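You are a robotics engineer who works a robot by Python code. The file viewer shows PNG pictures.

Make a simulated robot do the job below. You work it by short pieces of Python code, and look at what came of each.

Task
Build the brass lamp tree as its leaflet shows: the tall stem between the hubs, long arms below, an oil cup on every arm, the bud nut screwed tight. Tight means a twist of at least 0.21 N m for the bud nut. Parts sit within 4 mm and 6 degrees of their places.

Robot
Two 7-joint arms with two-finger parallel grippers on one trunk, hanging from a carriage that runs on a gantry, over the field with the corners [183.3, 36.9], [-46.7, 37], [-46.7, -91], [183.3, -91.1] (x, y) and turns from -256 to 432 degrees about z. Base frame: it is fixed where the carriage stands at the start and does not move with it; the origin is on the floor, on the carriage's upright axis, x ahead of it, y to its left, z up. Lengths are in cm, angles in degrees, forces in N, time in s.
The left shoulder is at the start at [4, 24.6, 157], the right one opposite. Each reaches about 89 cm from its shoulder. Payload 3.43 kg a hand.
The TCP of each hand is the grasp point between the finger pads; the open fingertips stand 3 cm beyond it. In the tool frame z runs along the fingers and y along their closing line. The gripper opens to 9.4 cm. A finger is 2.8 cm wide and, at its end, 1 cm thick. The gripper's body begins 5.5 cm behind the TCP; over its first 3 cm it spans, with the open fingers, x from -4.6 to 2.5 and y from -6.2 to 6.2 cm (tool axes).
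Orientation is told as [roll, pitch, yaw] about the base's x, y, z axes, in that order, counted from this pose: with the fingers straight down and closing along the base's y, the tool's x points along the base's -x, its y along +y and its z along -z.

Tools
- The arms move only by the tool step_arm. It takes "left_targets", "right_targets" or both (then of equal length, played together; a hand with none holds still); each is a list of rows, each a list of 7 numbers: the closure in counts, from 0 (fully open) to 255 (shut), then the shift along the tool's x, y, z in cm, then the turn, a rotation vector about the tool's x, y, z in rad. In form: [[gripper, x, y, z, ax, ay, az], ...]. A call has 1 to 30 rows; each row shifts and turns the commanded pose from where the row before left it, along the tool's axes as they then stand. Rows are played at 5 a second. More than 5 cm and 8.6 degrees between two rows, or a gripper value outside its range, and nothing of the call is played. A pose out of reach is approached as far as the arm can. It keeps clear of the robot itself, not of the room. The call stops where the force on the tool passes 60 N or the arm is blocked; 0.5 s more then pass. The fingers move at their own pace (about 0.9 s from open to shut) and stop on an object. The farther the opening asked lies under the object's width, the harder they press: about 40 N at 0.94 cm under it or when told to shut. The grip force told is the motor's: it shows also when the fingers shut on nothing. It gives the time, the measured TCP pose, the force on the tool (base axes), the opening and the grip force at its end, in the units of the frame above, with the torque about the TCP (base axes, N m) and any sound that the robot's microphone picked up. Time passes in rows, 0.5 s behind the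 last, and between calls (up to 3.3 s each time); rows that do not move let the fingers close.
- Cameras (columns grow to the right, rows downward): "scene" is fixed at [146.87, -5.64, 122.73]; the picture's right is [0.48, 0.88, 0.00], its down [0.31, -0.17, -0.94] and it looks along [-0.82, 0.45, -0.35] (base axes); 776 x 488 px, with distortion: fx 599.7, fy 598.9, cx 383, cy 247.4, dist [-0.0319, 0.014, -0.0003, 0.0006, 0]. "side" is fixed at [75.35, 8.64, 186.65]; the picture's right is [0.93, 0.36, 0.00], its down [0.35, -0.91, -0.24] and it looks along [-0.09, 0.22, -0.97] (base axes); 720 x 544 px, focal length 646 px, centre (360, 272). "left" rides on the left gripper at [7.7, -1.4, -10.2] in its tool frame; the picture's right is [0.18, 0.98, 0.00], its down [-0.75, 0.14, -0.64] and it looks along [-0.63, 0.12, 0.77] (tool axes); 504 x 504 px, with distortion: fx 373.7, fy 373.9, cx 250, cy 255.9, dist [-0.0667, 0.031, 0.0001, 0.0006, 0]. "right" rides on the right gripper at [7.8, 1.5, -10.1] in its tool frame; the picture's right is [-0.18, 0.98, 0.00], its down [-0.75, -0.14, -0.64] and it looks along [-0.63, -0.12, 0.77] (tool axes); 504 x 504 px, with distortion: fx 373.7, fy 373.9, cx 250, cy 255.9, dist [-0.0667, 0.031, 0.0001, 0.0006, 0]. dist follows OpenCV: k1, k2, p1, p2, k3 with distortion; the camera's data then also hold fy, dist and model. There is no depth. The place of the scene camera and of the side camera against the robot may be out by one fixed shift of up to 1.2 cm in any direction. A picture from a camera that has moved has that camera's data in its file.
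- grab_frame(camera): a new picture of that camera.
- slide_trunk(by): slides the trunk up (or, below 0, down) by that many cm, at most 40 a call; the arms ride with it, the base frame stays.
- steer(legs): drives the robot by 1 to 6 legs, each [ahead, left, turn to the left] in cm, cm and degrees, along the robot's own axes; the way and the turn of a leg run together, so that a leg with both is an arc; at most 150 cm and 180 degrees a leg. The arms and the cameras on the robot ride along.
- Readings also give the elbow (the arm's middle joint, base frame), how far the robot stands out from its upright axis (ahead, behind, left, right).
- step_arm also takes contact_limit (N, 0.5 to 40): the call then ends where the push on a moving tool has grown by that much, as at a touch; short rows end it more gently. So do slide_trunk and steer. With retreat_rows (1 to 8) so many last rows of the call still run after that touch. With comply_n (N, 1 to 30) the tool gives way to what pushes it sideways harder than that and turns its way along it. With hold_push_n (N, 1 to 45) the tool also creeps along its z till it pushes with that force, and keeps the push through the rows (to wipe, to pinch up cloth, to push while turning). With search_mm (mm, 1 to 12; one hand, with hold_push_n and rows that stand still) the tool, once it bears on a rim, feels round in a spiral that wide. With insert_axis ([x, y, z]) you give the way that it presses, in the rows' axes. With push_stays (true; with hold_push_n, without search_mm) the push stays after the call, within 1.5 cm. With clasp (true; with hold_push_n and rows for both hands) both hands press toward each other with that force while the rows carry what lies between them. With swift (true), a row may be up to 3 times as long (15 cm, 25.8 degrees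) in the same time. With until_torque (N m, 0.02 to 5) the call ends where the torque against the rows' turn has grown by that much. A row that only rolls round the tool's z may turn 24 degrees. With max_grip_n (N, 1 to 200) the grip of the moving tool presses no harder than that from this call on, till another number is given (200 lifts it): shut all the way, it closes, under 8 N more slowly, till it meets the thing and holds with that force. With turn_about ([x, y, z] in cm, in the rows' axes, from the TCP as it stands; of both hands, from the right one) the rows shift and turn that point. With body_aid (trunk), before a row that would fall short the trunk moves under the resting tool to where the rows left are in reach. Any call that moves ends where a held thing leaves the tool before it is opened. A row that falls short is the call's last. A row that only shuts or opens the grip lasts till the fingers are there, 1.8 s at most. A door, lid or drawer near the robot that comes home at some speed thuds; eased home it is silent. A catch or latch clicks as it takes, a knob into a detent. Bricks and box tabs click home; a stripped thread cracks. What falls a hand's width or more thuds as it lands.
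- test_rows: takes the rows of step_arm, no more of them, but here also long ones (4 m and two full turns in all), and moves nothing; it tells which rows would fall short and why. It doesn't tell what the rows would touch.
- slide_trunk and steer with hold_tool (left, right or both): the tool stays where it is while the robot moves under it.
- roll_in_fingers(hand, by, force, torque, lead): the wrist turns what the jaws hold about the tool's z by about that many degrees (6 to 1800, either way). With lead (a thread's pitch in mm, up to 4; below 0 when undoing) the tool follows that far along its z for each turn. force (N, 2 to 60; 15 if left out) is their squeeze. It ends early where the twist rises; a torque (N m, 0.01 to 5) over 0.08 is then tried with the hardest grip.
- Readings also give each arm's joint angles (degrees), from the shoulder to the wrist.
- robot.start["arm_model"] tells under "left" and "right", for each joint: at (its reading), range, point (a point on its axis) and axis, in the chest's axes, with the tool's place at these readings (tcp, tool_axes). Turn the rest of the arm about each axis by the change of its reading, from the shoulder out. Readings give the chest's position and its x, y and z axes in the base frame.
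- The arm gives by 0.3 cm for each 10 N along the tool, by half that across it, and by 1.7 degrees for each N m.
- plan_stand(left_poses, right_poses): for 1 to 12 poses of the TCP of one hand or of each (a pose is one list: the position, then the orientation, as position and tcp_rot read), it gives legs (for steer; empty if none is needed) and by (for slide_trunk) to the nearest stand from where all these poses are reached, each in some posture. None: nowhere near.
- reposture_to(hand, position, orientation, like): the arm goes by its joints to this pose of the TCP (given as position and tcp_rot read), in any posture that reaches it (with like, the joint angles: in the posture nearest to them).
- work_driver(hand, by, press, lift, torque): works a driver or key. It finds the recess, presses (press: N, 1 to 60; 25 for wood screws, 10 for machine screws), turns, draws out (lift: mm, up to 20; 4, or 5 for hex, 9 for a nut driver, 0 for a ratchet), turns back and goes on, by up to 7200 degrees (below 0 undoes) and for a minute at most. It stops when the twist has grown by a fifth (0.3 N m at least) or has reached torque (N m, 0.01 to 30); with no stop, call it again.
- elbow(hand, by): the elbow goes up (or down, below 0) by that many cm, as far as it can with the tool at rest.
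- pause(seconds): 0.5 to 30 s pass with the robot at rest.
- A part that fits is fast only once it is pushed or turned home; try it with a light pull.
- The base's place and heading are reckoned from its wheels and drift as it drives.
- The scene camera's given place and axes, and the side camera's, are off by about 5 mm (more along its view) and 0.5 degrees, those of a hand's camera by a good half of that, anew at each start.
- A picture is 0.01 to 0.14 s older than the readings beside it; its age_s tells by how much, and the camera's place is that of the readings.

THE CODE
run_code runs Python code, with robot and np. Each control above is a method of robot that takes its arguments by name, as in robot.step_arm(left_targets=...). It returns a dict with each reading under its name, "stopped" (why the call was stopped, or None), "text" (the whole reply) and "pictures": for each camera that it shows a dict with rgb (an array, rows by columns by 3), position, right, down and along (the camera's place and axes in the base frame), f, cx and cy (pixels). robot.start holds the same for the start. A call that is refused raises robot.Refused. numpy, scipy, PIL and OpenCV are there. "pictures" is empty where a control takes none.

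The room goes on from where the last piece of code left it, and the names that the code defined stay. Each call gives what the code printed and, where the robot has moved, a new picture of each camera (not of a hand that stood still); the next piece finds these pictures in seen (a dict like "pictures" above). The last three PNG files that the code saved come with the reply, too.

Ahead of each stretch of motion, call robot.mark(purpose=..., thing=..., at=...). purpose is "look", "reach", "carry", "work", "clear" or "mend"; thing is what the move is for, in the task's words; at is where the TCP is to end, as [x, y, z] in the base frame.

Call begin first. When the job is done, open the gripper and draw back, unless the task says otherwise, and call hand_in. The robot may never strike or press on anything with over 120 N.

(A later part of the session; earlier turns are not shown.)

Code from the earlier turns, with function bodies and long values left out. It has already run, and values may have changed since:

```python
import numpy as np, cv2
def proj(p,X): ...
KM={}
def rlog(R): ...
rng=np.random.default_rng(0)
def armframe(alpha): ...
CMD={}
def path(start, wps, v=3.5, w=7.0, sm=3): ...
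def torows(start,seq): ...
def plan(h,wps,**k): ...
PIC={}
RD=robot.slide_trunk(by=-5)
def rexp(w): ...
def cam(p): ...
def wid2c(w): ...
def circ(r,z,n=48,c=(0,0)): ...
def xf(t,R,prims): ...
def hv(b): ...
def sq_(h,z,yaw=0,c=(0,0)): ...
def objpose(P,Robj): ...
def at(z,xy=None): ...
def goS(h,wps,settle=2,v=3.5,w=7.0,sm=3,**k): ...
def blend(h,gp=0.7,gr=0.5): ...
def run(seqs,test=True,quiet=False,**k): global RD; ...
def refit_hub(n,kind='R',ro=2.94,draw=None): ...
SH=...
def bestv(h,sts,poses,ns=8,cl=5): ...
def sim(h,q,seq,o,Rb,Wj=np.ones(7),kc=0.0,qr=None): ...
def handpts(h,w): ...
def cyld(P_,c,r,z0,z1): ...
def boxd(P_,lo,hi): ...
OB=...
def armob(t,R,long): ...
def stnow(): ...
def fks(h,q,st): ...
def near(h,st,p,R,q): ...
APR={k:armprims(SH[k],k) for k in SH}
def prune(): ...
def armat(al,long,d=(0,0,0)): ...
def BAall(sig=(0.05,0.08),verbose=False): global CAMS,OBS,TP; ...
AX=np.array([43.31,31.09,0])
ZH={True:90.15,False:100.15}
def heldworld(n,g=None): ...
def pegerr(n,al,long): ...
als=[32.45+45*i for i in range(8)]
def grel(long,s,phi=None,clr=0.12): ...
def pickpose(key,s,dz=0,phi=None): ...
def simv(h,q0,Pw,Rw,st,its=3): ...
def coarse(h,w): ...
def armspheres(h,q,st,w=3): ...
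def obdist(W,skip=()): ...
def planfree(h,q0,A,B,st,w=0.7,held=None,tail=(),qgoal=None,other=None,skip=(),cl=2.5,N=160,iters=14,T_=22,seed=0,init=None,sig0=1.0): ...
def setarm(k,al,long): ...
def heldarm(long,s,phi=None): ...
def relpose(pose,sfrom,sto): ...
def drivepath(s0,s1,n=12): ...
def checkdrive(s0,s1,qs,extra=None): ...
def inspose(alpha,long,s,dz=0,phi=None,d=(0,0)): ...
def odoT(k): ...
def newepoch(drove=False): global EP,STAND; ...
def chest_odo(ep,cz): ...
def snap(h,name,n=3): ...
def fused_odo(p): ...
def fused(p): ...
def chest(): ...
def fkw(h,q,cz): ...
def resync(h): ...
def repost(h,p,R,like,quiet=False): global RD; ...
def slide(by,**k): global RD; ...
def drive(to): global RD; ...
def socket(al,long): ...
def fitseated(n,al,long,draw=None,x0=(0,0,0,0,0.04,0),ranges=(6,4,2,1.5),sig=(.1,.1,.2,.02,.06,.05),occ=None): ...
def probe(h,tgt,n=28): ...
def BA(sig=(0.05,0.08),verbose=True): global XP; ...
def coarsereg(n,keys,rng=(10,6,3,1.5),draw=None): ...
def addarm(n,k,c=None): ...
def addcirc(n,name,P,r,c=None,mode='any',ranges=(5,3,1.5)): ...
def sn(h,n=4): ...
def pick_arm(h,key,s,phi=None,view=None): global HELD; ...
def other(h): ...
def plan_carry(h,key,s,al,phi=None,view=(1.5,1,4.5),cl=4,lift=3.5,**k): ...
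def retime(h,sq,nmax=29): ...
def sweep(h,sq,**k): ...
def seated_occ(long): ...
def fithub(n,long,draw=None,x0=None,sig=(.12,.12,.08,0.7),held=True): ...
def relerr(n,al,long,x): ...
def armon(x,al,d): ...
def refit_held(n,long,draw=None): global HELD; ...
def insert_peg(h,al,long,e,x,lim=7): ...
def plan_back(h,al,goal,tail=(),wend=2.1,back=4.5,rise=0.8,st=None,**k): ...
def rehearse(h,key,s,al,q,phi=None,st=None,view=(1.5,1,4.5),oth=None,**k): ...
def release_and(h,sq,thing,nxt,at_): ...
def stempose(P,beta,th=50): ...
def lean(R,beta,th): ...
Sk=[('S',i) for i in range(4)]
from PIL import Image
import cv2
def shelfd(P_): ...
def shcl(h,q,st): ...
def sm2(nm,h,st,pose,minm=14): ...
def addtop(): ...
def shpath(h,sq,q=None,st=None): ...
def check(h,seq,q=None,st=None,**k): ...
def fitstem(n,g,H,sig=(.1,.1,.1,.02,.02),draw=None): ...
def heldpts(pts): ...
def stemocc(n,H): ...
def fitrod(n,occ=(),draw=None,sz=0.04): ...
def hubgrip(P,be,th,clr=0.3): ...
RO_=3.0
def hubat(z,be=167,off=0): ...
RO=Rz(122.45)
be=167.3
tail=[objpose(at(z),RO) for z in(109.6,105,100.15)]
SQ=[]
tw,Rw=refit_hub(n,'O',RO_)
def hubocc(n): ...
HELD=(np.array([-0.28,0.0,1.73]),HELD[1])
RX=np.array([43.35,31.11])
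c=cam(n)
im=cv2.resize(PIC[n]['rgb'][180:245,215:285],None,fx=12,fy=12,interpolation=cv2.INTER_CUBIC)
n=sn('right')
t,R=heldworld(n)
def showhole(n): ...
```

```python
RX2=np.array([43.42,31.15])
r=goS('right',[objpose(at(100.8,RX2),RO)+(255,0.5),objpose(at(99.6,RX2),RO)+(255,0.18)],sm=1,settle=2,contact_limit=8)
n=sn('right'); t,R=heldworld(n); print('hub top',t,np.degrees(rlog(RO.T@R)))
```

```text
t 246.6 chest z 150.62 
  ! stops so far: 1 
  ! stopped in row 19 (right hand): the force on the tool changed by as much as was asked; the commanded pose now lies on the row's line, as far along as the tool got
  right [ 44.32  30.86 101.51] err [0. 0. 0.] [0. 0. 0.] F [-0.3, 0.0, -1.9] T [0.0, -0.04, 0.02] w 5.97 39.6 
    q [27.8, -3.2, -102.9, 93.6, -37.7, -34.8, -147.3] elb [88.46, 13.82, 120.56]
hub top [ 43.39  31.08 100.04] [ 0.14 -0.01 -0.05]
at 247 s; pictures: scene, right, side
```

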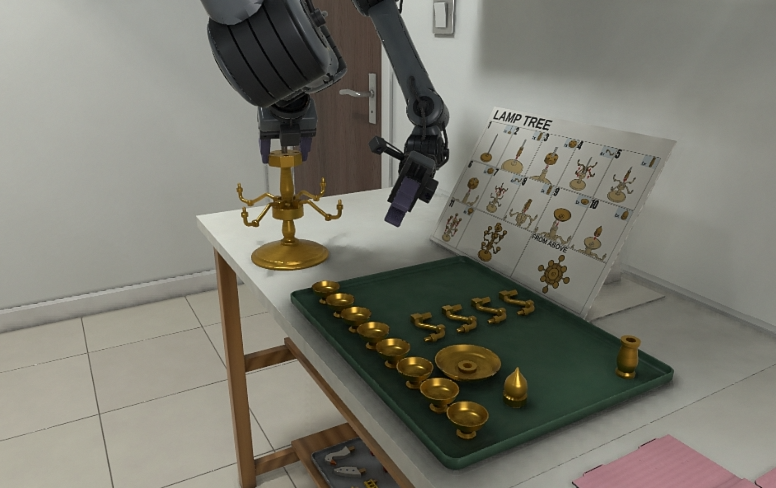

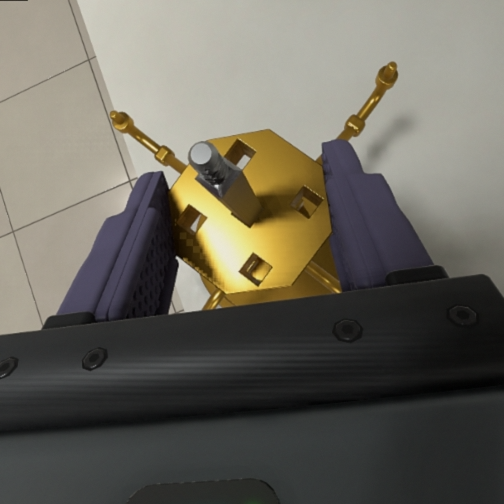

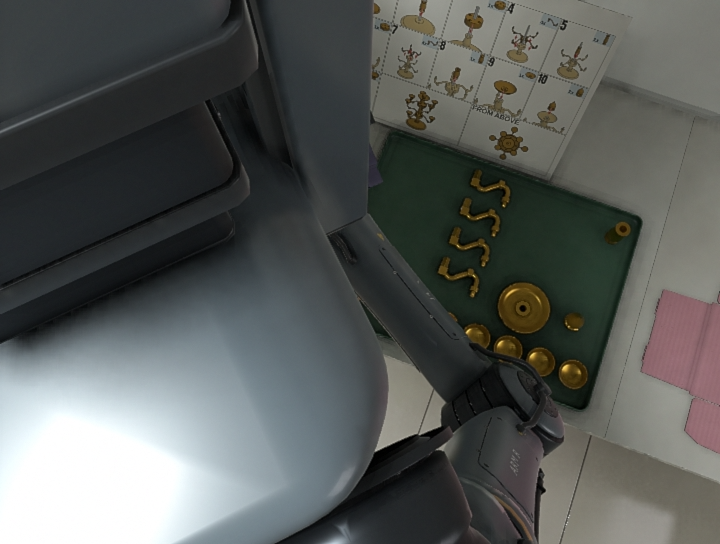

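```python
print(SH[False],SH[True]); print([ (w,wid2c(w)) for w in (1.7,2.1,3.6,4.2,7.4)])
print(grel(False,-1),grel(True,-1,6))
```

```text
[ 1.79  1.31  0.6   0.94  1.65  1.47  4.36 -0.75  5.96 -0.22  5.95  1.42  2.07  3.05  0.34  0.49  0.57 -0.72  0.6   0.87] [ 1.78  1.34  0.6   0.87  2.59  1.58  6.99 -0.72  9.46 -0.14  9.46  1.46  2.09  3.08  0.34  0.46  0.56 -0.68  0.37  0.85]
[(1.7, 196.9416126042632), (2.1, 187.6737720111214), (3.6, 152.91936978683967), (4.2, 139.01760889712696), (7.4, 64.87488415199256)]
(array([3.2 , 2.77, 0.2 ]), array([[-0.75, -0.63, -0.2 ],
       [ 0.26,  0.  , -0.97],
       [ 0.61, -0.77,  0.16]])) (array([4.67, 2.65, 0.49]), array([[-0.88, -0.46, -0.09],
       [ 0.1 ,  0.  , -0.99],
       [ 0.46, -0.89,  0.05]]))
at 247 s; pictures: none, as the robot has not moved
```

```python
def wid2c(w): return float(np.clip((9.28-w)/0.0361,0,255))
def c2w(g): return float(np.clip(9.28-0.0361*g,0,9.4))
from scipy.spatial import ConvexHull
for i,P_ in enumerate(APR[False]): print(i,P_.min(0).round(2),P_.max(0).round(2))
T0=0.85
def grel(long,s,phi=None,clr=0.12):
    sh=SH[long]; A=np.array([sh[4],0,sh[5]]); B=np.array([sh[6],0,sh[7]]); t=(B-A)/np.linalg.norm(B-A); v=np.array([0,1.,0])
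    phi=(0 if long else 20) if phi is None else phi; ph=np.radians(phi)
    z=-(v*np.cos(ph)+t*np.sin(ph)); xo=t*np.cos(ph)-v*np.sin(ph)
    p=(A+3.4*t if long else B-T0*t)+v*(-0.6+clr)-1.38*xo-3.0*z
    x=s*xo; return p,np.stack([x,np.cross(z,x),z],1)
def surf(P_,n=4000):
    H=ConvexHull(P_); tri_=P_[H.simplices]; a=np.linalg.norm(np.cross(tri_[:,1]-tri_[:,0],tri_[:,2]-tri_[:,0]),axis=1); i=rng.choice(len(a),n,p=a/a.sum()); w=rng.dirichlet([.5]*3,n); return np.vstack([P_,(tri_[i]*w[:,:,None]).sum(1)])
octp=np.array([[3/np.cos(np.pi/8)*np.cos(a)-2.2,3/np.cos(np.pi/8)*np.sin(a),z] for a in np.radians(22.5+45*np.arange(8)) for z in(0,-2)])
SUR=[surf(P_) for P_ in APR[False]]; SO=surf(octp,40000)
def fingd(P_,p,R,y0,y1):
    L=(P_-p)@R; out=[]
    for a,b in((y0,y0+1.0),(-y1-1.0,-y1)): out.append(boxd(L,(-1.39,a,-0.4),(1.39,b,2.97)).min())
    for a,b in((y0,y0+1.6),(-y1-1.6,-y1)): out.append(boxd(L,(-1.39,a,-5.5),(1.39,b,-0.4)).min())
    return min(out)
for phi in(15,20,25):
    p,R=grel(False,-1,phi)
    for y0,y1 in((0.33,0.33),(0.55,0.55),(0.6,0.9),(0.85,0.85)):
        print(phi,y0,y1,[round(float(fingd(S,p,R,y0,y1)),2) for S in SUR],'hub %.2f'%fingd(SO,p,R,y0,y1))
```

```text
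0 [-0.57 -0.57 -1.79] [0.57 0.57 0.  ]
1 [-0.6 -0.6  0. ] [0.6  0.6  1.31]
2 [-0.13 -0.34  0.47] [1.2  0.34 1.57]
3 [ 0.99 -0.34  0.92] [1.47 0.34 1.67]
4 [ 1.44 -0.34  0.96] [1.9  0.34 1.67]
5 [ 1.68 -0.34  0.81] [2.3  0.34 1.6 ]
6 [ 1.91 -0.34 -0.91] [4.4  0.34 1.38]
7 [ 4.01 -0.34 -1.01] [ 4.43  0.34 -0.35]
8 [ 4.19 -0.34 -1.06] [ 4.43  0.34 -0.37]
9 [ 4.43 -0.34 -1.06] [ 4.64  0.34 -0.36]
10 [ 4.47 -0.34 -1.02] [ 5.28  0.34 -0.18]
11 [ 5.   -0.34 -0.81] [5.82 0.34 0.01]
12 [ 5.37 -0.34 -0.5 ] [6.19 0.34 0.27]
13 [ 5.55 -0.34  0.01] [6.3  0.34 0.68]
14 [ 5.61 -0.34  0.62] [6.3  0.34 1.42]
15 [ 3.88 -0.49 -1.29] [ 4.85  0.49 -0.14]
16 [ 5.35 -0.6   1.42] [6.56 0.6  2.07]
17 [ 5.65 -0.3   2.07] [6.26 0.3  3.05]
15 0.33 0.33 [0.54, 0.2, 0.07, -0.04, -0.04, -0.0, -0.01, 0.42, 0.48, 0.48, 0.51, 0.8, 0.95, 0.93, 0.94, 0.04, 0.98, 1.67] hub 0.35
15 0.55 0.55 [0.36, 0.06, 0.07, 0.02, 0.11, 0.2, 0.21, 0.49, 0.53, 0.53, 0.54, 0.8, 0.94, 0.82, 0.8, 0.21, 0.76, 1.45] hub 0.13
15 0.6 0.9 [0.32, 0.04, 0.07, 0.03, 0.16, 0.25, 0.26, 0.56, 0.74, 0.74, 0.72, 0.8, 0.94, 0.73, 0.58, 0.37, 0.41, 1.1] hub 0.08
15 0.85 0.85 [0.13, -0.08, 0.14, 0.2, 0.39, 0.49, 0.51, 0.69, 0.71, 0.71, 0.69, 0.8, 0.94, 0.73, 0.61, 0.44, 0.46, 1.15] hub -0.17
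20 0.33 0.33 [0.67, 0.26, 0.29, 0.18, 0.15, 0.1, -0.01, 0.35, 0.4, 0.41, 0.44, 0.72, 0.87, 0.86, 0.88, 0.0, 0.97, 1.67] hub 0.35
20 0.55 0.55 [0.51, 0.12, 0.29, 0.24, 0.26, 0.28, 0.21, 0.44, 0.47, 0.47, 0.48, 0.72, 0.86, 0.75, 0.74, 0.16, 0.75, 1.45] hub 0.13
20 0.6 0.9 [0.48, 0.09, 0.29, 0.26, 0.29, 0.32, 0.26, 0.5, 0.67, 0.7, 0.65, 0.72, 0.86, 0.65, 0.53, 0.31, 0.41, 1.1] hub 0.08
20 0.85 0.85 [0.32, -0.04, 0.33, 0.35, 0.49, 0.55, 0.51, 0.65, 0.67, 0.66, 0.63, 0.72, 0.86, 0.66, 0.56, 0.38, 0.46, 1.15] hub -0.16
25 0.33 0.33 [0.83, 0.35, 0.52, 0.42, 0.35, 0.25, -0.01, 0.27, 0.32, 0.34, 0.37, 0.64, 0.78, 0.78, 0.82, -0.03, 0.97, 1.67] hub 0.35
25 0.55 0.55 [0.69, 0.23, 0.52, 0.47, 0.45, 0.39, 0.21, 0.38, 0.41, 0.41, 0.41, 0.64, 0.77, 0.68, 0.68, 0.1, 0.75, 1.45] hub 0.13
25 0.6 0.9 [0.66, 0.2, 0.52, 0.48, 0.48, 0.43, 0.26, 0.44, 0.6, 0.65, 0.59, 0.64, 0.77, 0.57, 0.47, 0.24, 0.4, 1.1] hub 0.08
25 0.85 0.85 [0.53, 0.12, 0.56, 0.57, 0.63, 0.63, 0.51, 0.61, 0.63, 0.61, 0.56, 0.64, 0.77, 0.58, 0.5, 0.33, 0.45, 1.15] hub -0.11
at 247 s; pictures: none, as the robot has not moved
```

```python
T0=0.96; addtop(); ZH[False]=100.1
def statclear(h,pose,w,extra={}):
    H,nm=handpts(h,w); W=H[:,:3]@pose[1].T+pose[0]; nm=np.array(nm); out={}
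    for k,f in {**OB,**extra}.items():
        d=f(W)-H[:,3]
        for n_ in set(nm[d<4]): out[n_,k]=d[nm==n_].min()
    return ', '.join('%s-%s %.1f'%(*k,v) for k,v in sorted(out.items(),key=lambda a:a[1])[:9])
def shortob(al): A=armframe(al); return armob(AX+[0,0,ZH[False]]+2.2*A[:,0],A,False)
for phi in(15,20,22,25):
    for h,a in(('left',als[1]),('right',als[5])):
        for s in(-1,1): print(phi,h,s,statclear(h,inspose(a,False,s,0,phi),1.1,{'NB':shortob(a+90)}))
    p,R=grel(False,-1,phi)
    for y0,y1 in((0.33,0.33),(0.58,0.85)): print('    ',y0,y1,[round(float(fingd(SUR[i],p,R,y0,y1)),2) for i in(1,2,3,6,15,16)])
```

```text
15 left -1 fing-hubOL 0.1, box-A122 1.8, body-A122 2.3, fing-rod 2.3, fing-NB 2.6, fing-stemTL 2.7, body-NB 2.8, wrist-A122 3.7
15 left 1 fing-hubOL 0.1, box-NB 2.0, body-A122 2.3, fing-rod 2.3, fing-NB 2.6, fing-stemTL 2.7, body-NB 2.8, cam-A122 2.9, wrist-A122 3.7
15 right -1 fing-hubOL 0.1, box-A302 1.8, body-A302 2.3, fing-rod 2.3, fing-NB 2.6, fing-stemTL 2.7, body-NB 2.8, wrist-A302 3.7
15 right 1 fing-hubOL 0.1, box-NB 2.0, body-A302 2.3, fing-rod 2.3, fing-NB 2.6, fing-stemTL 2.7, body-NB 2.8, wrist-A302 3.7
     0.33 0.33 [0.12, -0.0, -0.07, -0.01, 0.11, 0.99]
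     0.58 0.85 [-0.02, -0.0, -0.01, 0.24, 0.44, 0.5]
20 left -1 fing-hubOL 0.1, body-A122 1.3, box-A122 1.5, fing-rod 2.4, fing-NB 2.6, fing-stemTL 2.7, wrist-A122 3.0, fing-A122 3.4, body-NB 3.6
20 left 1 fing-hubOL 0.1, body-A122 1.3, fing-rod 2.4, fing-NB 2.6, fing-stemTL 2.7, box-NB 2.7, wrist-A122 3.0, cam-A122 3.0, fing-A122 3.4
20 right -1 fing-hubOL 0.1, body-A302 1.3, box-A302 1.5, fing-rod 2.4, fing-NB 2.6, fing-stemTL 2.7, wrist-A302 3.0, fing-A302 3.4, body-NB 3.6
20 right 1 fing-hubOL 0.1, body-A302 1.3, fing-rod 2.4, fing-NB 2.6, fing-stemTL 2.7, box-NB 2.7, wrist-A302 3.0, fing-A302 3.4, body-NB 3.6
     0.33 0.33 [0.18, 0.22, 0.14, -0.01, 0.06, 0.99]
     0.58 0.85 [0.02, 0.22, 0.2, 0.24, 0.38, 0.48]
22 left -1 fing-hubOL 0.1, body-A122 1.0, box-A122 1.5, fing-rod 2.4, fing-NB 2.7, fing-stemTL 2.7, wrist-A122 2.7, fing-A122 3.2, body-NB 3.9
22 left 1 fing-hubOL 0.1, body-A122 1.0, fing-rod 2.4, fing-NB 2.7, fing-stemTL 2.7, wrist-A122 2.7, box-NB 3.0, cam-A122 3.2, fing-A122 3.2
22 right -1 fing-hubOL 0.1, body-A302 1.0, box-A302 1.5, fing-rod 2.4, fing-NB 2.7, fing-stemTL 2.7, wrist-A302 2.7, fing-A302 3.2, body-NB 3.9
22 right 1 fing-hubOL 0.1, body-A302 1.0, fing-rod 2.4, fing-NB 2.7, fing-stemTL 2.7, wrist-A302 2.7, box-NB 3.0, fing-A302 3.2, body-NB 3.9
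     0.33 0.33 [0.2, 0.31, 0.24, -0.01, 0.04, 0.98]
     0.58 0.85 [0.05, 0.31, 0.29, 0.24, 0.35, 0.47]
25 left -1 fing-hubOL 0.1, body-A122 0.4, box-A122 1.5, wrist-A122 2.4, fing-rod 2.5, fing-NB 2.7, fing-stemTL 2.7, fing-A122 2.9
25 left 1 fing-hubOL 0.1, body-A122 0.4, wrist-A122 2.4, fing-rod 2.5, fing-NB 2.7, fing-stemTL 2.7, fing-A122 2.9, cam-A122 3.4, box-NB 3.5
25 right -1 fing-hubOL 0.1, body-A302 0.4, box-A302 1.5, wrist-A302 2.4, fing-rod 2.5, fing-NB 2.7, fing-stemTL 2.7, fing-A302 2.9
25 right 1 fing-hubOL 0.1, body-A302 0.4, wrist-A302 2.4, fing-rod 2.5, fing-NB 2.7, fing-stemTL 2.7, fing-A302 2.9, box-NB 3.5
     0.33 0.33 [0.27, 0.46, 0.37, -0.01, 0.01, 0.98]
     0.58 0.85 [0.16, 0.46, 0.43, 0.24, 0.31, 0.46]
at 247 s; pictures: none, as the robot has not moved
```

```python
T0=0.93; PH=22
def clear(ptsw):
    ex=np.stack([ptsw[:,a]*(1-f)+ptsw[:,b]*f for a,b,f in((1,3,.5),(1,3,.75),(1,3,1),(3,4,.3),(3,4,.6),(3,4,1))],1); rr=np.array([6.5,6.5,6.5,5.8,5.3,5.6])
    W=ex.reshape(-1,3); d=np.minimum.reduce([shelfd(W),OB['leaf'](W),OB['wall'](W),W[:,2]-81,cyld(W,AX[:2],13,80,104),cyld(W,AX[:2],4,80,112)]).reshape(len(ptsw),-1)-rr
    return d.min(1)
sts=[(x_,y_,h_,z_) for x_ in(50,57,64,71,78,85) for y_ in(-4,3,10,17) for h_ in(80,95,110,125,140) for z_ in (132,139,146)]
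PL=[pickpose(('S',2),-1,0,PH),pickpose(('S',3),-1,0,PH),inspose(als[3],False,-1,0,PH),inspose(als[3],False,-1,4.5,PH)]
PR=[pickpose(('S',2),-1,0,PH),pickpose(('S',3),-1,0,PH),inspose(als[7],False,-1,0,PH),inspose(als[7],False,-1,4.5,PH)]
import time; t_=time.time()
mL,QL=bestv('left',sts,PL,cl=2); mR,QR=bestv('right',sts,PR,cl=2); print(time.time()-t_)
def top(sc,k=6):
    for i in np.argsort(-sc)[:k]: print('  ',sts[i],mL[i].round(0),mR[i].round(0))
print('both ins'); top(np.minimum(mL[:,2:].min(1),mR[:,2:].min(1)))
print('right pick+ins'); top(np.minimum(mR[:,:2].max(1),mR[:,2:].min(1)))
print('left pick+ins'); top(np.minimum(mL[:,:2].max(1),mL[:,2:].min(1)))
print('right ins'); top(mR[:,2:].min(1))
```

```text
9.90947699546814
both ins
   (57, 10, 140, 146) [-1. -1. 45. 44.] [16. 22. 46. 47.]
   (64, 10, 125, 146) [-1. -1. 45. 43.] [15. 15. 44. 49.]
   (57, 10, 125, 146) [-1. -1. 45. 43.] [20. 20. 42. 47.]
   (50, 10, 140, 146) [-1. -1. 46. 46.] [14. 18. 42. 44.]
   (57, 17, 140, 146) [-1. -1. 45. 44.] [12. 14. 51. 42.]
   (64, 17, 140, 146) [-1. -1. 45. 42.] [15. 20. 53. 47.]
right pick+ins
   (85, 17, 125, 132) [-1. -1. 28. 22.] [23. 28. 34. 36.]
   (85, 10, 125, 132) [-1. -1. 26. 21.] [28. 28. 36. 39.]
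   (85, 3, 125, 132) [-1. -1. 26. 21.] [27. 22. 36. 39.]
   (50, 3, 140, 146) [-1. -1. 40. 40.] [20. 27. 33. 37.]
   (50, 17, 125, 146) [-1. -1. 43. 37.] [18. 26. 43. 44.]
   (85, 3, 140, 132) [-1. -1. 28. 23.] [26. 23. 54. 57.]
left pick+ins
   (85, 3, 80, 146) [17. -1. 23. 19.] [-1. -1. -1. -1.]
   (85, 3, 80, 139) [11. 16. 17. 16.] [ 4. -1. -1. -1.]
   (85, -4, 80, 139) [16. -1. 26. 25.] [-1. -1. -1. -1.]
   (85, 17, 95, 146) [15. 10. 23. 17.] [20. 19. -1. -1.]
   (85, -4, 80, 132) [ 5. 15. 25. 23.] [-1. -1. -1. -1.]
   (85, 3, 80, 132) [12.  3. 16. 17.] [11. -1. -1. -1.]
right ins
   (85, 3, 140, 132) [-1. -1. 28. 23.] [26. 23. 54. 57.]
   (71, 17, 140, 146) [-1. -1. 40. 39.] [21. 17. 55. 54.]
   (78, 10, 140, 139) [-1. -1. 34. 28.] [14. 13. 54. 53.]
   (85, 10, 140, 132) [-1. -1. 27. 22.] [23. 22. 53. 53.]
   (64, 17, 125, 146) [-1. -1. 43. 36.] [18. 16. 52. 54.]
   (71, 10, 125, 139) [-1. -1. 36. 31.] [10. 12. 51. 55.]
at 247 s; pictures: none, as the robot has not moved
```

```python
h='right'; p,R=CMD[h]; st=stnow(); o,Rb=chest()
for key in(('S',0),('S',1)): sm2(str(key),'right',st,pickpose(key,1,0,PH),minm=10); sm2(str(key)+'+5.5','right',st,pickpose(key,1,5.5,PH),minm=10)
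sm2('ins','right',st,inspose(als[5],False,1,0,PH))
lead=[(p-1.5*hv(167)+[0,0,0.9],R,None,1.2),(p-5*hv(167)+[0,0,2.5],R,None,2.4)]
q1=sim(h,RD[h+'_joint angles'],path((p,R,0),lead),o,Rb)[-1][0]
key=('S',0); pre=pickpose(key,1,5.5,PH); tl=[pickpose(key,1,0,PH)]
SB=[]
for sd in(0,1):
    w_=planfree(h,q1,lead[-1][:2],pre,st,w=5,tail=tl,other=other(h),cl=4,iters=16,T_=22,sig0=.7,seed=sd)
    w_=[a+(wid2c(7.0+(1.35-7.0)*min(1,(i+1)/(len(w_)-3))),) for i,a in enumerate(w_)]
    sq=path((p,R,wid2c(7.0)),lead+w_); q=check(h,sq); SB.append((sq,q))
    rehearse(h,key,1,als[5],q,phi=PH,view=(1.0,0.8,4.5),cl=4,iters=16,T_=24,sig0=.7,seed=sd)
```

```text
('S', 0) [55, -12, -136, 40, -47, 23, -16] m11 s20 | [42, -12, -86, 19, -67, -14, -56] m11 s20 | [27, -8, -37, 30, -60, -61, -84] m15 s20
('S', 0)+5.5 [65, -6, -131, 60, -49, 17, -9] m16 s20 | [59, -3, -117, 56, -60, 8, -20] m20 s20 | [50, -1, -97, 50, -71, -8, -33] m13 s20 | [14, -13, -12, 54, -65, -90, -91] m10 s20
('S', 1) 
('S', 1)+5.5 
ins [4, 10, -100, 69, -4, 45, 53] m33 s20 | [-1, 10, -88, 68, -21, 43, 41] m33 s20 | [-6, 8, -77, 66, -36, 41, 30] m31 s20 | [-12, 4, -62, 61, -54, 34, 16] m27 s20
 plan cost 50.4 clear 3.2 margin 7 [[57, 28, 102], [65, 28, 102], [70, 31, 101], [75, 34, 96], [80, 37, 91]]
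 rows 27 min margin 7 (j5 row 26) max err 0.00 end q [ 43.  -1. -80.  46. -77. -23. -41.] elbow [ 95.  19. 126.] max dq 7
   near: fing-hubOL 0.2@0, fing-stemTL 2.3@0, body-rod 2.9@0, fing-rod 2.9@1
   shelf 23.3@26 elbow [ 95.  19. 126.] min j2 -3
 rows 8 min margin 8 (j5 row 0) max err 0.00 end q [ 42.  -3. -81.  40. -74. -22. -46.] elbow [ 94.  20. 126.] max dq 6
   near: fing-tray 1.4@4, fing-table 1.7@4, fing-S1 2.3@4
   shelf 23.5@0 elbow [ 95.  19. 126.] min j2 -8
 plan cost 37.0 clear 2.1 margin 13 [[78, 35, 90], [72, 31, 94], [65, 28, 97], [60, 26, 100], [54, 25, 103], [47, 24, 104]]
 rows 25 min margin 11 (j5 row 0) max err 0.00 end q [-13.   2. -58.  59. -58.  32.  13.] elbow [ 77.  -4. 117.] max dq 11
   near: held-hubOL -1.6@24, fing-hubOL 0.3@24, held-stemTL 0.4@24, body-A302 0.9@24, held-rod 1.0@24, fing-rod 2.6@24, wrist-A302 2.7@24, fing-stemTL 2.9@24, fing-A302 3.3@24
   shelf 25.2@0 elbow [ 95.  18. 125.] min j2 -0
 plan cost 50.5 clear 3.6 margin 8 [[58, 28, 103], [66, 27, 103], [71, 29, 102], [76, 33, 96], [80, 36, 91]]
 rows 27 min margin 8 (j5 row 26) max err 0.00 end q [ 44.  -1. -81.  47. -76. -21. -41.] elbow [ 95.  19. 126.] max dq 7
   near: fing-hubOL 0.2@0, fing-stemTL 2.3@0, body-rod 2.9@0, fing-rod 2.9@1
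   shelf 23.1@26 elbow [ 95.  19. 126.] min j2 -3
 rows 8 min margin 8 (j5 row 0) max err 0.00 end q [ 43.  -3. -83.  40. -73. -20. -45.] elbow [ 94.  20. 126.] max dq 6
   near: fing-tray 1.4@4, fing-table 1.7@4, fing-S1 2.3@4
   shelf 23.4@0 elbow [ 95.  19. 126.] min j2 -8
 plan cost 36.5 clear 2.1 margin 13 [[79, 35, 90], [73, 31, 94], [65, 28, 98], [59, 26, 102], [54, 25, 104], [47, 24, 105]]
 rows 24 min margin 11 (j5 row 0) max err 0.00 end q [-13.   3. -59.  60. -57.  32.  13.] elbow [ 77.  -4. 117.] max dq 11
   near: held-hubOL -1.6@23, fing-hubOL 0.3@23, held-stemTL 0.4@23, body-A302 0.9@23, held-rod 1.0@23, fing-rod 2.6@23, wrist-A302 2.7@23, fing-stemTL 2.9@23, fing-A302 3.3@23
   shelf 25.0@0 elbow [ 95.  19. 126.] min j2 -0
at 247 s; pictures: none, as the robot has not moved
```

```python
for key in Sk[:3]:
    sm2('L '+str(key),'left',st,pickpose(key,-1,0,PH),minm=10)
sm2('L ins77','left',st,inspose(als[1],False,-1,0,PH)); sm2('L ins77+','left',st,inspose(als[1],False,-1,4.5,PH))
sts=[(x_,y_,h_,z_) for x_ in(50,55,60,65,70,76,82) for y_ in(-2,4,10,16) for h_ in(105,115,125,135,145) for z_ in (139,146,151)]
PL=[inspose(als[3],False,-1,0,PH),inspose(als[3],False,-1,4.5,PH)]
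PR=[pickpose(k,-1,0,PH) for k in Sk]+[inspose(a,False,-1,z,PH) for a in(als[7],als[5]) for z in(0,4.5)]
mL,QL=bestv('left',sts,PL,cl=2); mR,QR=bestv('right',sts,PR,cl=2,ns=10)
print('all'); top(np.minimum.reduce([mL.min(1),mR[:,4:].min(1),np.sort(mR[:,:4],1)[:,2]]),12)
```

```text
L ('S', 0) [39, -12, -66, 17, -67, -38, 98] m11 s14 | [26, -9, -35, 32, -58, -69, 79] m14 s14 | [10, -13, -24, 51, -1, -87, 21] m10 s14 | [12, -11, -23, 50, -17, -86, 36] m12 s14
L ('S', 1) [38, -9, -42, 14, -58, -56, 76] m12 s13 | [29, -7, -28, 28, -51, -72, 66] m16 s14 | [20, -9, -19, 40, -33, -82, 46] m14 s14 | [16, -11, -19, 46, -3, -86, 17] m12 s14 | [17, -10, -19, 44, -18, -85, 31] m13 s14
L ('S', 2) [29, -7, -18, 28, -32, -78, 41] m16 s14 | [24, -9, -15, 36, -13, -83, 23] m14 s14 | [23, -11, -14, 37, 2, -83, 8] m12 s14
L ins77 [-2, 54, -81, 62, -62, 100, 69] m15 s9 | [-9, 56, -72, 66, -50, 96, 83] m19 s9 | [-16, 58, -65, 70, -31, 93, 102] m22 s9 | [-22, 59, -63, 73, 1, 92, 130] m23 s9
L ins77+ [-30, 66, -57, 85, 9, 88, 136] m27 s6 | [-30, 66, -54, 85, -6, 88, 125] m27 s6 | [-22, 62, -54, 78, -57, 89, 82] m26 s7 | [-29, 65, -52, 84, -22, 88, 112] m27 s6
all
   (50, 10, 115, 151) [44. 40.] [30. 28. 28. 30. 30. 36. 40. 40.]
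   (50, 10, 125, 151) [46. 47.] [22. 30. 30. 29. 34. 40. 33. 32.]
   (55, 16, 115, 151) [38. 37.] [29. 30. 27. 25. 38. 44. 34. 39.]
   (50, 16, 115, 151) [38. 35.] [28. 31. 24. 28. 35. 41. 36. 35.]
   (55, 4, 135, 151) [41. 43.] [22. 27. 28. 31. 30. 36. 35. 34.]
   (50, 4, 135, 151) [38. 41.] [18. 27. 29. 31. 28. 33. 30. 28.]
   (55, 4, 125, 151) [45. 45.] [30. 27. 26. 28. 27. 33. 39. 39.]
   (55, 10, 115, 151) [44. 40.] [28. 27. 25. 27. 31. 38. 38. 41.]
   (60, 10, 125, 151) [41. 48.] [27. 27. 26. 23. 36. 43. 29. 35.]
   (55, 16, 105, 151) [33. 31.] [29. 27. 25. 24. 30. 36. 38. 43.]
   (55, 10, 135, 151) [43. 48.] [18. 21. 27. 29. 38. 44. 29. 30.]
   (55, 10, 125, 151) [50. 47.] [24. 28. 25. 27. 35. 42. 34. 37.]
at 247 s; pictures: none, as the robot has not moved
```

```python
sts=[(x_,y_,h_,z_) for x_ in(61,65,69,73,77) for y_ in(10,13.5,17,21) for h_ in(20,30,40,47,55) for z_ in (142,146,150.7,155)]
PL=[pickpose(k,-1,0,PH) for k in Sk]+[inspose(als[1],False,-1,z,PH) for z in(0,4.5)]
mL,QL=bestv('left',sts,PL,cl=4,ns=12); mR=np.zeros((len(sts),1))
sc=np.minimum(np.sort(mL[:,:4],1)[:,2],mL[:,4:].min(1))
for i in np.argsort(-sc)[:14]: print('  ',sts[i],mL[i].round(0),QL[i,1].round(0),QL[i,4].round(0))
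print('same xy')
for i,s_ in enumerate(sts):
    if s_[:3]==(61,13.5,47): print(s_,mL[i].round(0))
```

```text
(61, 13.5, 40, 150.7) [18. 20. 23. 22. 21. 24.] [ 20.  -3. -16.  42. -52. -79.  65.] [-31.  56. -54.  71.  -9.  94. 118.]
   (65, 13.5, 40, 146) [17. 19. 19. 19. 20. 20.] [  56.   15. -109.   65.  -65.   -2.  142.] [-43.  62. -47.  78.  -7.  95. 117.]
   (65, 10, 47, 146) [17. 18. 20. 23. 19. 20.] [  59.    5. -114.   52.  -66.    6.  133.] [-30.  67. -54.  78.  -7.  96. 125.]
   (61, 10, 40, 146) [-1. 19. 20. 24. 22. 19.] [  59.    8. -113.   50.  -65.    8.  136.] [-43.  62. -41.  81.  -5.  93. 126.]
   (61, 10, 47, 146) [16. 18. 18. 19. 24. 27.] [  59.   -5. -120.   36.  -66.   15.  130.] [-27.  66. -51.  82. -20.  91. 117.]
   (65, 13.5, 47, 146) [16. 17. 18. 20. 22. 24.] [  57.    5. -112.   56.  -67.    2.  137.] [-32.  67. -56.  81.  -4.  93. 123.]
   (65, 13.5, 47, 150.7) [18. 18. 22. 21. 18. 22.] [ 25.  -2. -32.  37. -66. -68.  81.] [-21.  59. -66.  68.  -8.  97. 119.]
   (65, 17, 47, 146) [15. 17. 17. 18. 24. 24.] [  55.    4. -111.   59.  -67.   -2.  141.] [-32.  66. -59.  83.  -4.  91. 120.]
   (65, 10, 47, 142) [-1. 17. 17. 17. 21. 20.] [  65.    9. -116.   64.  -67.    6.  140.] [-44.  72. -39.  87.  -8.  94. 124.]
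   (61, 10, 40, 150.7) [20. 22. 22. 21. 17. 22.] [ 24.  -1. -17.  36. -53. -76.  64.] [-25.  57. -56.  66. -25.  98. 106.]
   (61, 17, 47, 146) [15. 16. 17. 17. 30. 19.] [  55.   -5. -112.   46.  -68.    3.  137.] [-31.  62. -50.  84. -39.  85.  95.]
   (61, 13.5, 47, 146) [-1. 16. 17. 18. 27. 24.] [  57.   -4. -114.   41.  -68.    7.  132.] [-31.  66. -55.  85.  -1.  88. 129.]
   (65, 10, 40, 142) [17. 18. 19. 19. 17. 17.] [  63.   19. -113.   72.  -66.    3.  144.] [-41.  69. -43.  82. -44.  98.  86.]
   (65, 10, 40, 146) [18. 19. 19. 20. 17. 17.] [  58.   16. -111.   62.  -65.    2.  138.] [-42.  63. -44.  76.  -8.  98. 119.]
same xy
(61, 13.5, 47, 142) [15. 16. -1. 18. 26. 19.]
(61, 13.5, 47, 146) [-1. 16. 17. 18. 27. 24.]
(61, 13.5, 47, 150.7) [14. 15. 15.  8. 23. 27.]
(61, 13.5, 47, 155) [ 9.  8. -1. -1. 18. 23.]
at 247 s; pictures: none, as the robot has not moved
```

```python
D=(53,10,120,151)
for s in(1,-1):
    print('s',s)
    for key in(('S',0),('S',3)): sm2(str(key),'right',D,pickpose(key,s,0,PH),minm=16)
    for a in(als[5],als[7]): sm2('ins %d'%a,'right',D,inspose(a,False,s,0,PH),minm=18)
sm2('L167','left',D,inspose(als[3],False,-1,0,PH))
print(KM['right']['rg'].T)
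```

```text
s 1
('S', 0) [33, 67, -123, 88, -1, 5, 4] m24 s6 | [9, 69, -89, 87, -13, 4, -6] m57 s10 | [-18, 65, -50, 86, -26, 1, -18] m48 s15 | [-37, 43, -2, 82, -53, -14, -42] m29 s20
('S', 3) [48, 59, -129, 66, -9, 25, 10] m18 s3 | [18, 61, -72, 61, -40, 17, -18] m44 s10 | [-2, 45, -14, 51, -66, -10, -48] m18 s15
ins 257 [-28, 15, -59, 76, 42, 56, 66] m38 s20 | [-36, 10, -39, 80, 7, 60, 43] m30 s20 | [-40, 2, -20, 78, -29, 58, 19] m25 s20
ins 347 [38, 29, -125, 62, 44, 82, 113] m22 s13 | [40, 32, -118, 68, 6, 82, 82] m29 s12 | [39, 31, -109, 66, -28, 82, 55] m33 s12
s -1
('S', 0) [-29, 59, -30, 85, -36, -3, 154] m18 s19 | [-36, 48, -10, 83, -48, -10, 143] m29 s20 | [-36, 30, 14, 80, -64, -26, 127] m20 s20
('S', 3) [3, 54, -39, 56, -56, 5, 146] m26 s13 | [12, 1, 61, 60, 45, -86, -22] m24 s20 | [6, 0, 65, 66, -8, -89, 25] m23 s20
ins 257 [-21, 16, -71, 72, 60, 51, -102] m24 s20 | [-27, 15, -60, 76, 45, 55, -112] m38 s20 | [-32, 13, -49, 79, 25, 58, -126] m34 s20 | [-36, 10, -39, 80, 6, 60, -138] m30 s20
ins 347 [36, 26, -125, 57, 60, 83, -53] m22 s14 | [40, 32, -118, 68, 6, 82, -98] m29 s12 | [39, 31, -108, 65, -30, 82, -127] m33 s12
L167 [-2, 34, -76, 80, 32, 52, 155] m17 s20 | [-11, 32, -55, 82, 4, 54, 138] m34 s20 | [-19, 24, -34, 80, -29, 52, 117] m47 s20 | [-20, 19, -24, 78, -44, 49, 107] m40 s20 | [-21, 12, -14, 74, -60, 43, 97] m24 s20
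[[ -66.  -23. -147.    2.  -84. -115. -172.]
 [ 170.  147.  147.  144.   84.  115.  172.]]
at 247 s; pictures: none, as the robot has not moved
```

```python
st=stnow(); o,Rb=chest(); B4=st[:3]+(146.0,)
h='right'; p,R=CMD[h]
gD=pickpose(('S',0),1,15,PH); qD=near('right',D,*gD,[9,75,-89,105,-13,-10,-6]); print(qD)
park=fks('right',qD,st); print(park[0])
lead=[(p-1.5*hv(167)+[0,0,0.9],R,None,1.2),(p-5*hv(167)+[0,0,2.5],R,None,2.4)]
q1=sim(h,RD[h+'_joint angles'],path((p,R,0),lead),o,Rb)[-1][0]
w_=planfree(h,q1,lead[-1][:2],park,st,w=5,other=other(h),cl=4,iters=16,T_=22,sig0=.6,qgoal=qD)
w_=[a+(wid2c(7.0+(1.35-7.0)*min(1,(i+1)/(len(w_)-3))),) for i,a in enumerate(w_)]
sqR=path((p,R,wid2c(7.0)),lead+w_,v=4,w=7.5); qR=check(h,sqR)
h='left'; key=('S',1)
pre=pickpose(key,-1,5.5+st[3]-146,PH); tl=[pickpose(key,-1,st[3]-146,PH)]
SB=[]
for sd in(0,1):
    w_=planfree(h,RD[h+'_joint angles'],CMD[h],pre,st,w=2,tail=tl,other=None,cl=4,iters=16,T_=18,sig0=.6,seed=sd,qgoal=np.array([57,-4,-114,41,-68,7,132]))
    w_=[a+(wid2c(1.35),) for a in w_]
    sq=plan(h,w_); q=check(h,sq); SB.append((sq,q))
    rehearse(h,key,-1,als[1],q,phi=PH,st=B4,view=(1.0,0.8,4.5),oth=armspheres('right',qR,B4),cl=4,iters=16,T_=24,sig0=.7,seed=sd)
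```

```text
[ 11.24  93.24 -86.93 117.19 -16.67  -1.14  -2.71]
[96.64 -6.85 98.37]
 plan cost 43.9 clear 3.3 margin 22 [[57, 23, 101], [67, 15, 99], [77, 9, 98], [85, 3, 98], [92, -3, 98]]
 rows 32 min margin 20 (j2 row 0) max err 0.00 end q [ 11.  93. -87. 117. -17.  -1.  -3.] elbow [107. -23. 149.] max dq 7
   near: fing-hubOL 0.2@0, fing-stemTL 2.3@0, body-rod 2.9@0, fing-rod 2.9@1
   shelf 32.6@2 elbow [ 91.  13. 121.] min j2 -3
 plan cost 31.5 clear 3.1 margin 13 [[69, 41, 93], [76, 39, 93], [80, 39, 92], [82, 40, 92]]
 rows 16 min margin 13 (j5 row 15) max err 0.00 end q [  64.    3. -112.   59.  -71.    5.  141.] elbow [ 67.  54. 134.] max dq 5
   near: upper-shelf 3.1@15, fore-shelf 3.6@15
   shelf 3.1@15 elbow [ 67.  54. 134.] min j2 3
 rows 8 min margin 13 (j5 row 0) max err 0.00 end q [  62.    0. -113.   54.  -70.    6.  139.] elbow [ 68.  53. 129.] max dq 4
   near: fing-tray 1.4@4, fing-table 1.7@4, fing-S2 2.3@4, fing-S0 2.4@4
   shelf 6.7@0 elbow [ 67.  54. 130.] min j2 -3
 plan cost 40.0 clear 2.1 margin 16 [[83, 41, 89], [80, 38, 92], [74, 38, 95], [67, 40, 98], [58, 41, 101], [45, 39, 104]]
 rows 24 min margin 15 (j5 row 0) max err 0.00 end q [-30.  66. -59.  85.  15.  88. 141.] elbow [ 19.  49. 131.] max dq 9
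   near: held-hubOL -1.6@23, fing-hubOL 0.3@23, held-stemTL 0.4@23, body-A122 0.9@23, held-rod 1.0@23, box-A122 1.5@23, fing-rod 2.6@23, wrist-A122 2.7@23, fing-stemTL 2.9@23
   shelf 3.9@8 elbow [ 47.  59. 124.] min j2 1
 plan cost 30.8 clear 3.0 margin 13 [[67, 42, 93], [72, 42, 92], [77, 41, 91], [81, 41, 92]]
 rows 15 min margin 13 (j5 row 14) max err 0.00 end q [  64.    3. -112.   59.  -71.    5.  141.] elbow [ 67.  54. 134.] max dq 6
   near: upper-shelf 3.1@13, fore-shelf 3.6@13
   shelf 3.1@13 elbow [ 67.  54. 134.] min j2 3
 rows 8 min margin 13 (j5 row 0) max err 0.00 end q [  62.    0. -113.   54.  -70.    6.  139.] elbow [ 68.  53. 129.] max dq 4
   near: fing-tray 1.4@4, fing-table 1.7@4, fing-S2 2.3@4, fing-S0 2.4@4
   shelf 6.7@0 elbow [ 67.  54. 130.] min j2 -3
 plan cost 40.3 clear 2.1 margin 17 [[82, 41, 90], [80, 39, 92], [75, 40, 94], [67, 42, 97], [57, 42, 101], [44, 39, 104]]
 rows 25 min margin 15 (j5 row 0) max err 0.00 end q [-30.  66. -53.  85.  -7.  88. 124.] elbow [ 19.  49. 131.] max dq 10
   near: held-hubOL -1.6@24, fing-hubOL 0.3@24, held-stemTL 0.4@24, body-A122 0.9@24, held-rod 1.0@24, box-A122 1.5@24, fing-rod 2.6@24, wrist-A122 2.7@24, fing-stemTL 2.9@24
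   shelf 3.7@6 elbow [ 56.  59. 126.] min j2 2
at 247 s; pictures: none, as the robot has not moved
```

```python
OB['shelf']=lambda P_:shelfd(P_)-2.5
h='left'; key=('S',1); pre=pickpose(key,-1,5.5,PH); tl=[pickpose(key,-1,0,PH)]
SB=[]
for sd in(0,1,2):
    w_=planfree(h,RD[h+'_joint angles'],CMD[h],pre,st,w=2,tail=tl,other=None,cl=4,iters=18,T_=22,sig0=.8,seed=sd,qgoal=np.array([27,-7,-26,30,-48,-74,62]))
    w_=[a+(wid2c(1.35),) for a in w_]
    sq=plan(h,w_); q=check(h,sq); SB.append((sq,q)); dn=path(sq[-1],tl,v=1.5); check(h,dn,q,skip=('S1',))
    print(robot.test_rows(left_targets=torows(CMD[h],(retime(h,sq,25)+dn[1::2]+dn[-1:])[:30]))['text'])
```

```text
plan cost 48.6 clear 3.5 margin 13 [[73, 42, 94], [81, 39, 94], [84, 39, 94], [85, 40, 94], [85, 42, 92]]
 rows 22 min margin 13 (j2 row 21) max err 0.00 end q [ 18. -10. -10.  50. -59. -94.  66.] elbow [ 60.  39. 120.] max dq 10
   near: upper-shelf 2.9@0, fore-shelf 3.8@0
   shelf 5.4@0 elbow [ 32.  56. 129.] min j2 -10
 rows 6 min margin 14 (j2 row 0) max err 0.00 end q [ 25.  -8. -23.  34. -45. -77.  58.] elbow [ 61.  42. 122.] max dq 4
   near: fing-tray 0.2@5, fing-table 0.5@5, fing-S0 2.2@5, fing-S2 2.4@5
   shelf 13.7@0 elbow [ 60.  39. 120.] min j2 -9
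every row is in reach
 plan cost 56.0 clear 4.1 margin 13 [[74, 33, 93], [83, 27, 94], [85, 29, 95], [88, 32, 96], [87, 37, 93]]
 rows 22 min margin 13 (j2 row 20) max err 0.00 end q [ 15. -10. -11.  55. -49. -96.  57.] elbow [ 59.  37. 119.] max dq 13
   near: upper-shelf 2.9@0, fore-shelf 3.8@0
   shelf 5.4@0 elbow [ 31.  56. 130.] min j2 -10
 rows 6 min margin 13 (j2 row 0) max err 0.00 end q [ 23.  -8. -21.  37. -39. -80.  52.] elbow [ 61.  41. 121.] max dq 5
   near: fing-tray 0.2@5, fing-table 0.5@5, fing-S0 2.2@5, fing-S2 2.4@5
   shelf 13.7@0 elbow [ 59.  38. 119.] min j2 -10
left hand would fall short: row 8, 9, 10, 11, 12 (row 8: the arm would meet the other arm; short by 0.5 cm and 1.0 degrees; another posture of the arm reaches the last pose; with body_aid the robot looks for a place from which the rows are in reach)
 plan cost 49.1 clear 3.5 margin 13 [[73, 42, 94], [81, 38, 94], [83, 35, 95], [83, 35, 95], [83, 39, 93]]
 rows 21 min margin 13 (j2 row 20) max err 0.00 end q [ 17. -10. -10.  52. -56. -95.  63.] elbow [ 59.  38. 120.] max dq 12
   near: upper-shelf 2.9@0, fore-shelf 3.7@0
   shelf 5.4@0 elbow [ 31.  56. 129.] min j2 -10
 rows 6 min margin 13 (j2 row 0) max err 0.00 end q [ 24.  -8. -22.  35. -43. -78.  57.] elbow [ 61.  41. 121.] max dq 4
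   near: fing-tray 0.2@5, fing-table 0.5@5, fing-S0 2.2@5, fing-S2 2.4@5
   shelf 13.7@0 elbow [ 59.  39. 120.] min j2 -10
every row is in reach
at 247 s; pictures: scene, side
```

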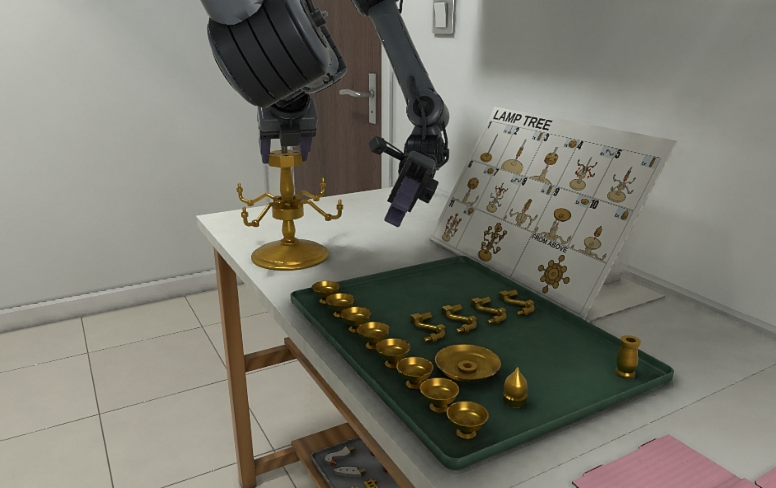

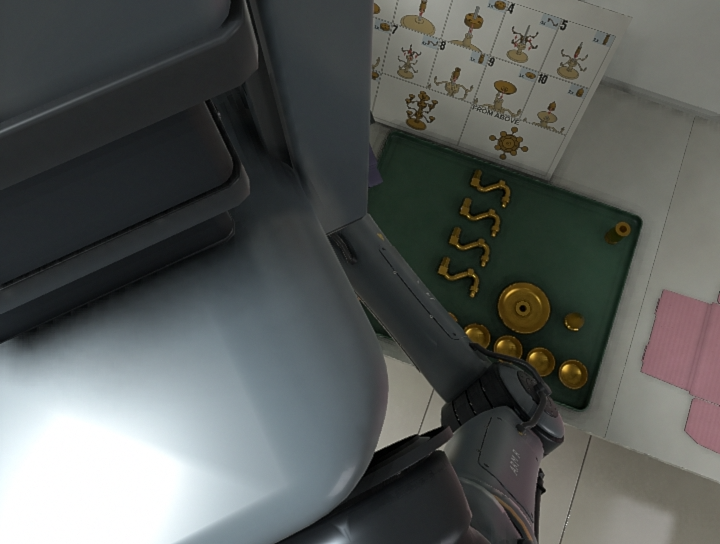

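```python
B5=(61.5,13,40.5,st[3])
h='right'; p,R=CMD[h]
gD=pickpose(('S',0),1,10,PH); qD=near('right',D,*gD,[5,75,-80,105,-13,-5,-6]); print(qD)
park=fks('right',qD,st); print(park[0])
w_=planfree(h,q1,lead[-1][:2],park,st,w=5,other=other(h),cl=4,iters=16,T_=22,sig0=.6,qgoal=qD)
w_=[a+(wid2c(7.0+(1.35-7.0)*min(1,(i+1)/(len(w_)-3))),) for i,a in enumerate(w_)]
sqR=retime(h,path((p,R,wid2c(7.0)),lead+w_,v=4.4,w=7.8)); qR=check(h,sqR)
h='left'; goal=relpose(pre,B5,st); SB=[]
for sd in(0,1):
    w_=planfree(h,RD[h+'_joint angles'],CMD[h],goal,st,w=2,tail=[relpose(tl[0],B5,st)],other=other(h),cl=4,iters=18,T_=22,sig0=.8,seed=sd,qgoal=np.array([20,-3,-20,42,-50,-77,62]))
    w_=[a+(wid2c(1.35),) for a in w_]
    sq=plan(h,w_); q=check(h,sq); SB.append((sq,q)); checkdrive(st,B5,{'left':q,'right':qR})
    rehearse(h,key,-1,als[1],q,phi=PH,st=B5,view=(1.0,0.8,4.5),oth=armspheres('right',qR,B5),cl=4,iters=18,T_=26,sig0=.7,seed=sd)
```

```text
[  3.75  85.21 -80.84 108.3  -15.71  -0.65  -4.33]
[96.64 -6.85 93.37]
 plan cost 43.9 clear 3.0 margin 27 [[56, 24, 101], [66, 17, 97], [75, 10, 95], [83, 4, 94], [91, -2, 94]]
 rows 29 min margin 20 (j2 row 0) max err 0.00 end q [  4.  85. -81. 108. -16.  -1.  -4.] elbow [107. -23. 145.] max dq 7
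   near: fing-hubOL 0.2@0, fing-stemTL 2.3@0, fing-rod 2.9@1, body-rod 3.0@0
   shelf 32.7@2 elbow [ 91.  13. 121.] min j2 -3
 plan cost 47.6 clear 2.3 margin 15 [[69, 41, 93], [76, 39, 92], [81, 39, 91], [85, 38, 91], [83, 41, 90]]
 rows 17 min margin 15 (j5 row 16) max err 0.00 end q [  56.    9. -106.   56.  -69.   -0.  137.] elbow [ 63.  55. 131.] max dq 5
   near: upper-shelf 2.4@16, fore-shelf 2.9@16
   shelf 4.9@16 elbow [ 63.  55. 131.] min j2 9
 drive left [2. 2. 2. 2. 3. 3. 3. 3. 3. 3. 3. 3. 3.] end tcp [82.89 43.74 89.25]
 drive right [26. 27. 27. 28. 28. 28. 29. 29. 29. 30. 30. 30. 31.] end tcp [ 94.61 -11.24  93.37]
 rows 8 min margin 15 (j5 row 0) max err 0.00 end q [  54.    6. -107.   49.  -67.    1.  134.] elbow [ 69.  52. 130.] max dq 5
   near: fing-tray 1.4@4, fing-table 1.7@4, fing-S2 2.3@4, fing-S0 2.4@4, upper-shelf 3.1@0, fore-shelf 3.9@0
   shelf 5.6@0 elbow [ 68.  54. 131.] min j2 2
 plan cost 45.8 clear 2.0 margin 18 [[86, 38, 90], [87, 35, 93], [83, 36, 96], [77, 40, 99], [68, 42, 102], [54, 41, 104]]
 rows 29 min margin 17 (j5 row 0) max err 0.00 end q [-30.  56. -55.  70. -12.  95. 116.] elbow [ 24.  49. 132.] max dq 6
   near: held-hubOL -1.6@28, fing-hubOL 0.3@28, held-stemTL 0.4@28, body-A122 0.9@28, held-rod 1.0@28, box-A122 1.5@28, fing-rod 2.6@28, upper-shelf 2.7@25, wrist-A122 2.7@28
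   shelf 5.2@25 elbow [ 23.  50. 135.] min j2 7
 plan cost 46.8 clear 2.0 margin 16 [[69, 41, 93], [77, 38, 92], [81, 37, 92], [83, 37, 90], [82, 41, 89]]
 rows 17 min margin 16 (j5 row 16) max err 0.00 end q [  57.    9. -107.   56.  -68.    1.  138.] elbow [ 63.  55. 131.] max dq 5
   near: upper-shelf 2.1@16, fore-shelf 2.6@16
   shelf 4.6@16 elbow [ 63.  55. 131.] min j2 9
 drive left [2. 2. 2. 2. 2. 2. 2. 2. 2. 3. 3. 3. 3.] end tcp [82.89 43.74 89.25]
 drive right [26. 27. 27. 28. 28. 28. 29. 29. 29. 30. 30. 30. 31.] end tcp [ 94.61 -11.24  93.37]
 rows 8 min margin 16 (j5 row 0) max err 0.00 end q [  55.    6. -109.   50.  -67.    2.  135.] elbow [ 69.  53. 130.] max dq 5
   near: fing-tray 1.4@4, fing-table 1.7@4, fing-S2 2.3@4, fing-S0 2.4@4, upper-shelf 2.9@0, fore-shelf 3.7@0
   shelf 5.4@0 elbow [ 68.  54. 131.] min j2 2
 plan cost 45.2 clear 2.1 margin 18 [[84, 38, 89], [83, 32, 91], [78, 31, 95], [72, 37, 98], [63, 44, 100], [52, 43, 102]]
 rows 28 min margin 18 (j5 row 0) max err 0.00 end q [-32.  56. -54.  70.  -2.  95. 125.] elbow [ 24.  48. 132.] max dq 6
   near: held-hubOL -1.6@27, fing-hubOL 0.3@27, held-stemTL 0.4@27, body-A122 0.9@27, held-rod 1.0@27, box-A122 1.5@27, fing-rod 2.6@27, wrist-A122 2.7@27, held-S0 2.9@1
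   shelf 5.4@24 elbow [ 22.  50. 135.] min j2 7
at 247 s; pictures: none, as the robot has not moved
```

```python
p0,R0_=CMD['left']
for mid,f in (((73,42,92.5),0.25),((74,41,92),0.2),((75,42,92),0.3),((76,42,92),0.35)):
    Rm=rexp(f*rlog(goal[1]@R0_.T))@R0_
    sq=plan('left',[(np.array(mid,float),Rm,wid2c(1.8)),goal+(wid2c(1.35),)],v=3,w=6); print(mid,f); q=check('left',sq)
```

```text
(73, 42, 92.5) 0.25
 rows 16 min margin 12 (j5 row 15) max err 0.00 end q [ 53.  10. -99.  54. -72.  -5. 134.] elbow [ 62.  55. 130.] max dq 7
   near: upper-shelf 0.6@9, fore-shelf 1.1@9
   shelf 3.1@9 elbow [ 49.  59. 129.] min j2 10
(74, 41, 92) 0.2
 rows 17 min margin 12 (j5 row 16) max err 0.00 end q [  53.   10. -100.   54.  -72.   -5.  134.] elbow [ 62.  55. 130.] max dq 6
   near: upper-shelf 0.8@10, fore-shelf 1.3@10
   shelf 3.3@10 elbow [ 50.  59. 128.] min j2 10
(75, 42, 92) 0.3
 rows 16 min margin 12 (j5 row 15) max err 0.00 end q [  53.    9. -100.   54.  -72.   -5.  134.] elbow [ 62.  55. 130.] max dq 7
   near: upper-shelf 0.8@9, fore-shelf 1.3@9
   shelf 3.3@9 elbow [ 50.  59. 129.] min j2 9
(76, 42, 92) 0.35
 rows 15 min margin 12 (j5 row 14) max err 0.00 end q [  53.    9. -100.   54.  -72.   -5.  134.] elbow [ 62.  55. 130.] max dq 7
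   near: upper-shelf 0.8@8, fore-shelf 1.3@8
   shelf 3.3@8 elbow [ 49.  59. 128.] min j2 9
at 247 s; pictures: none, as the robot has not moved
```

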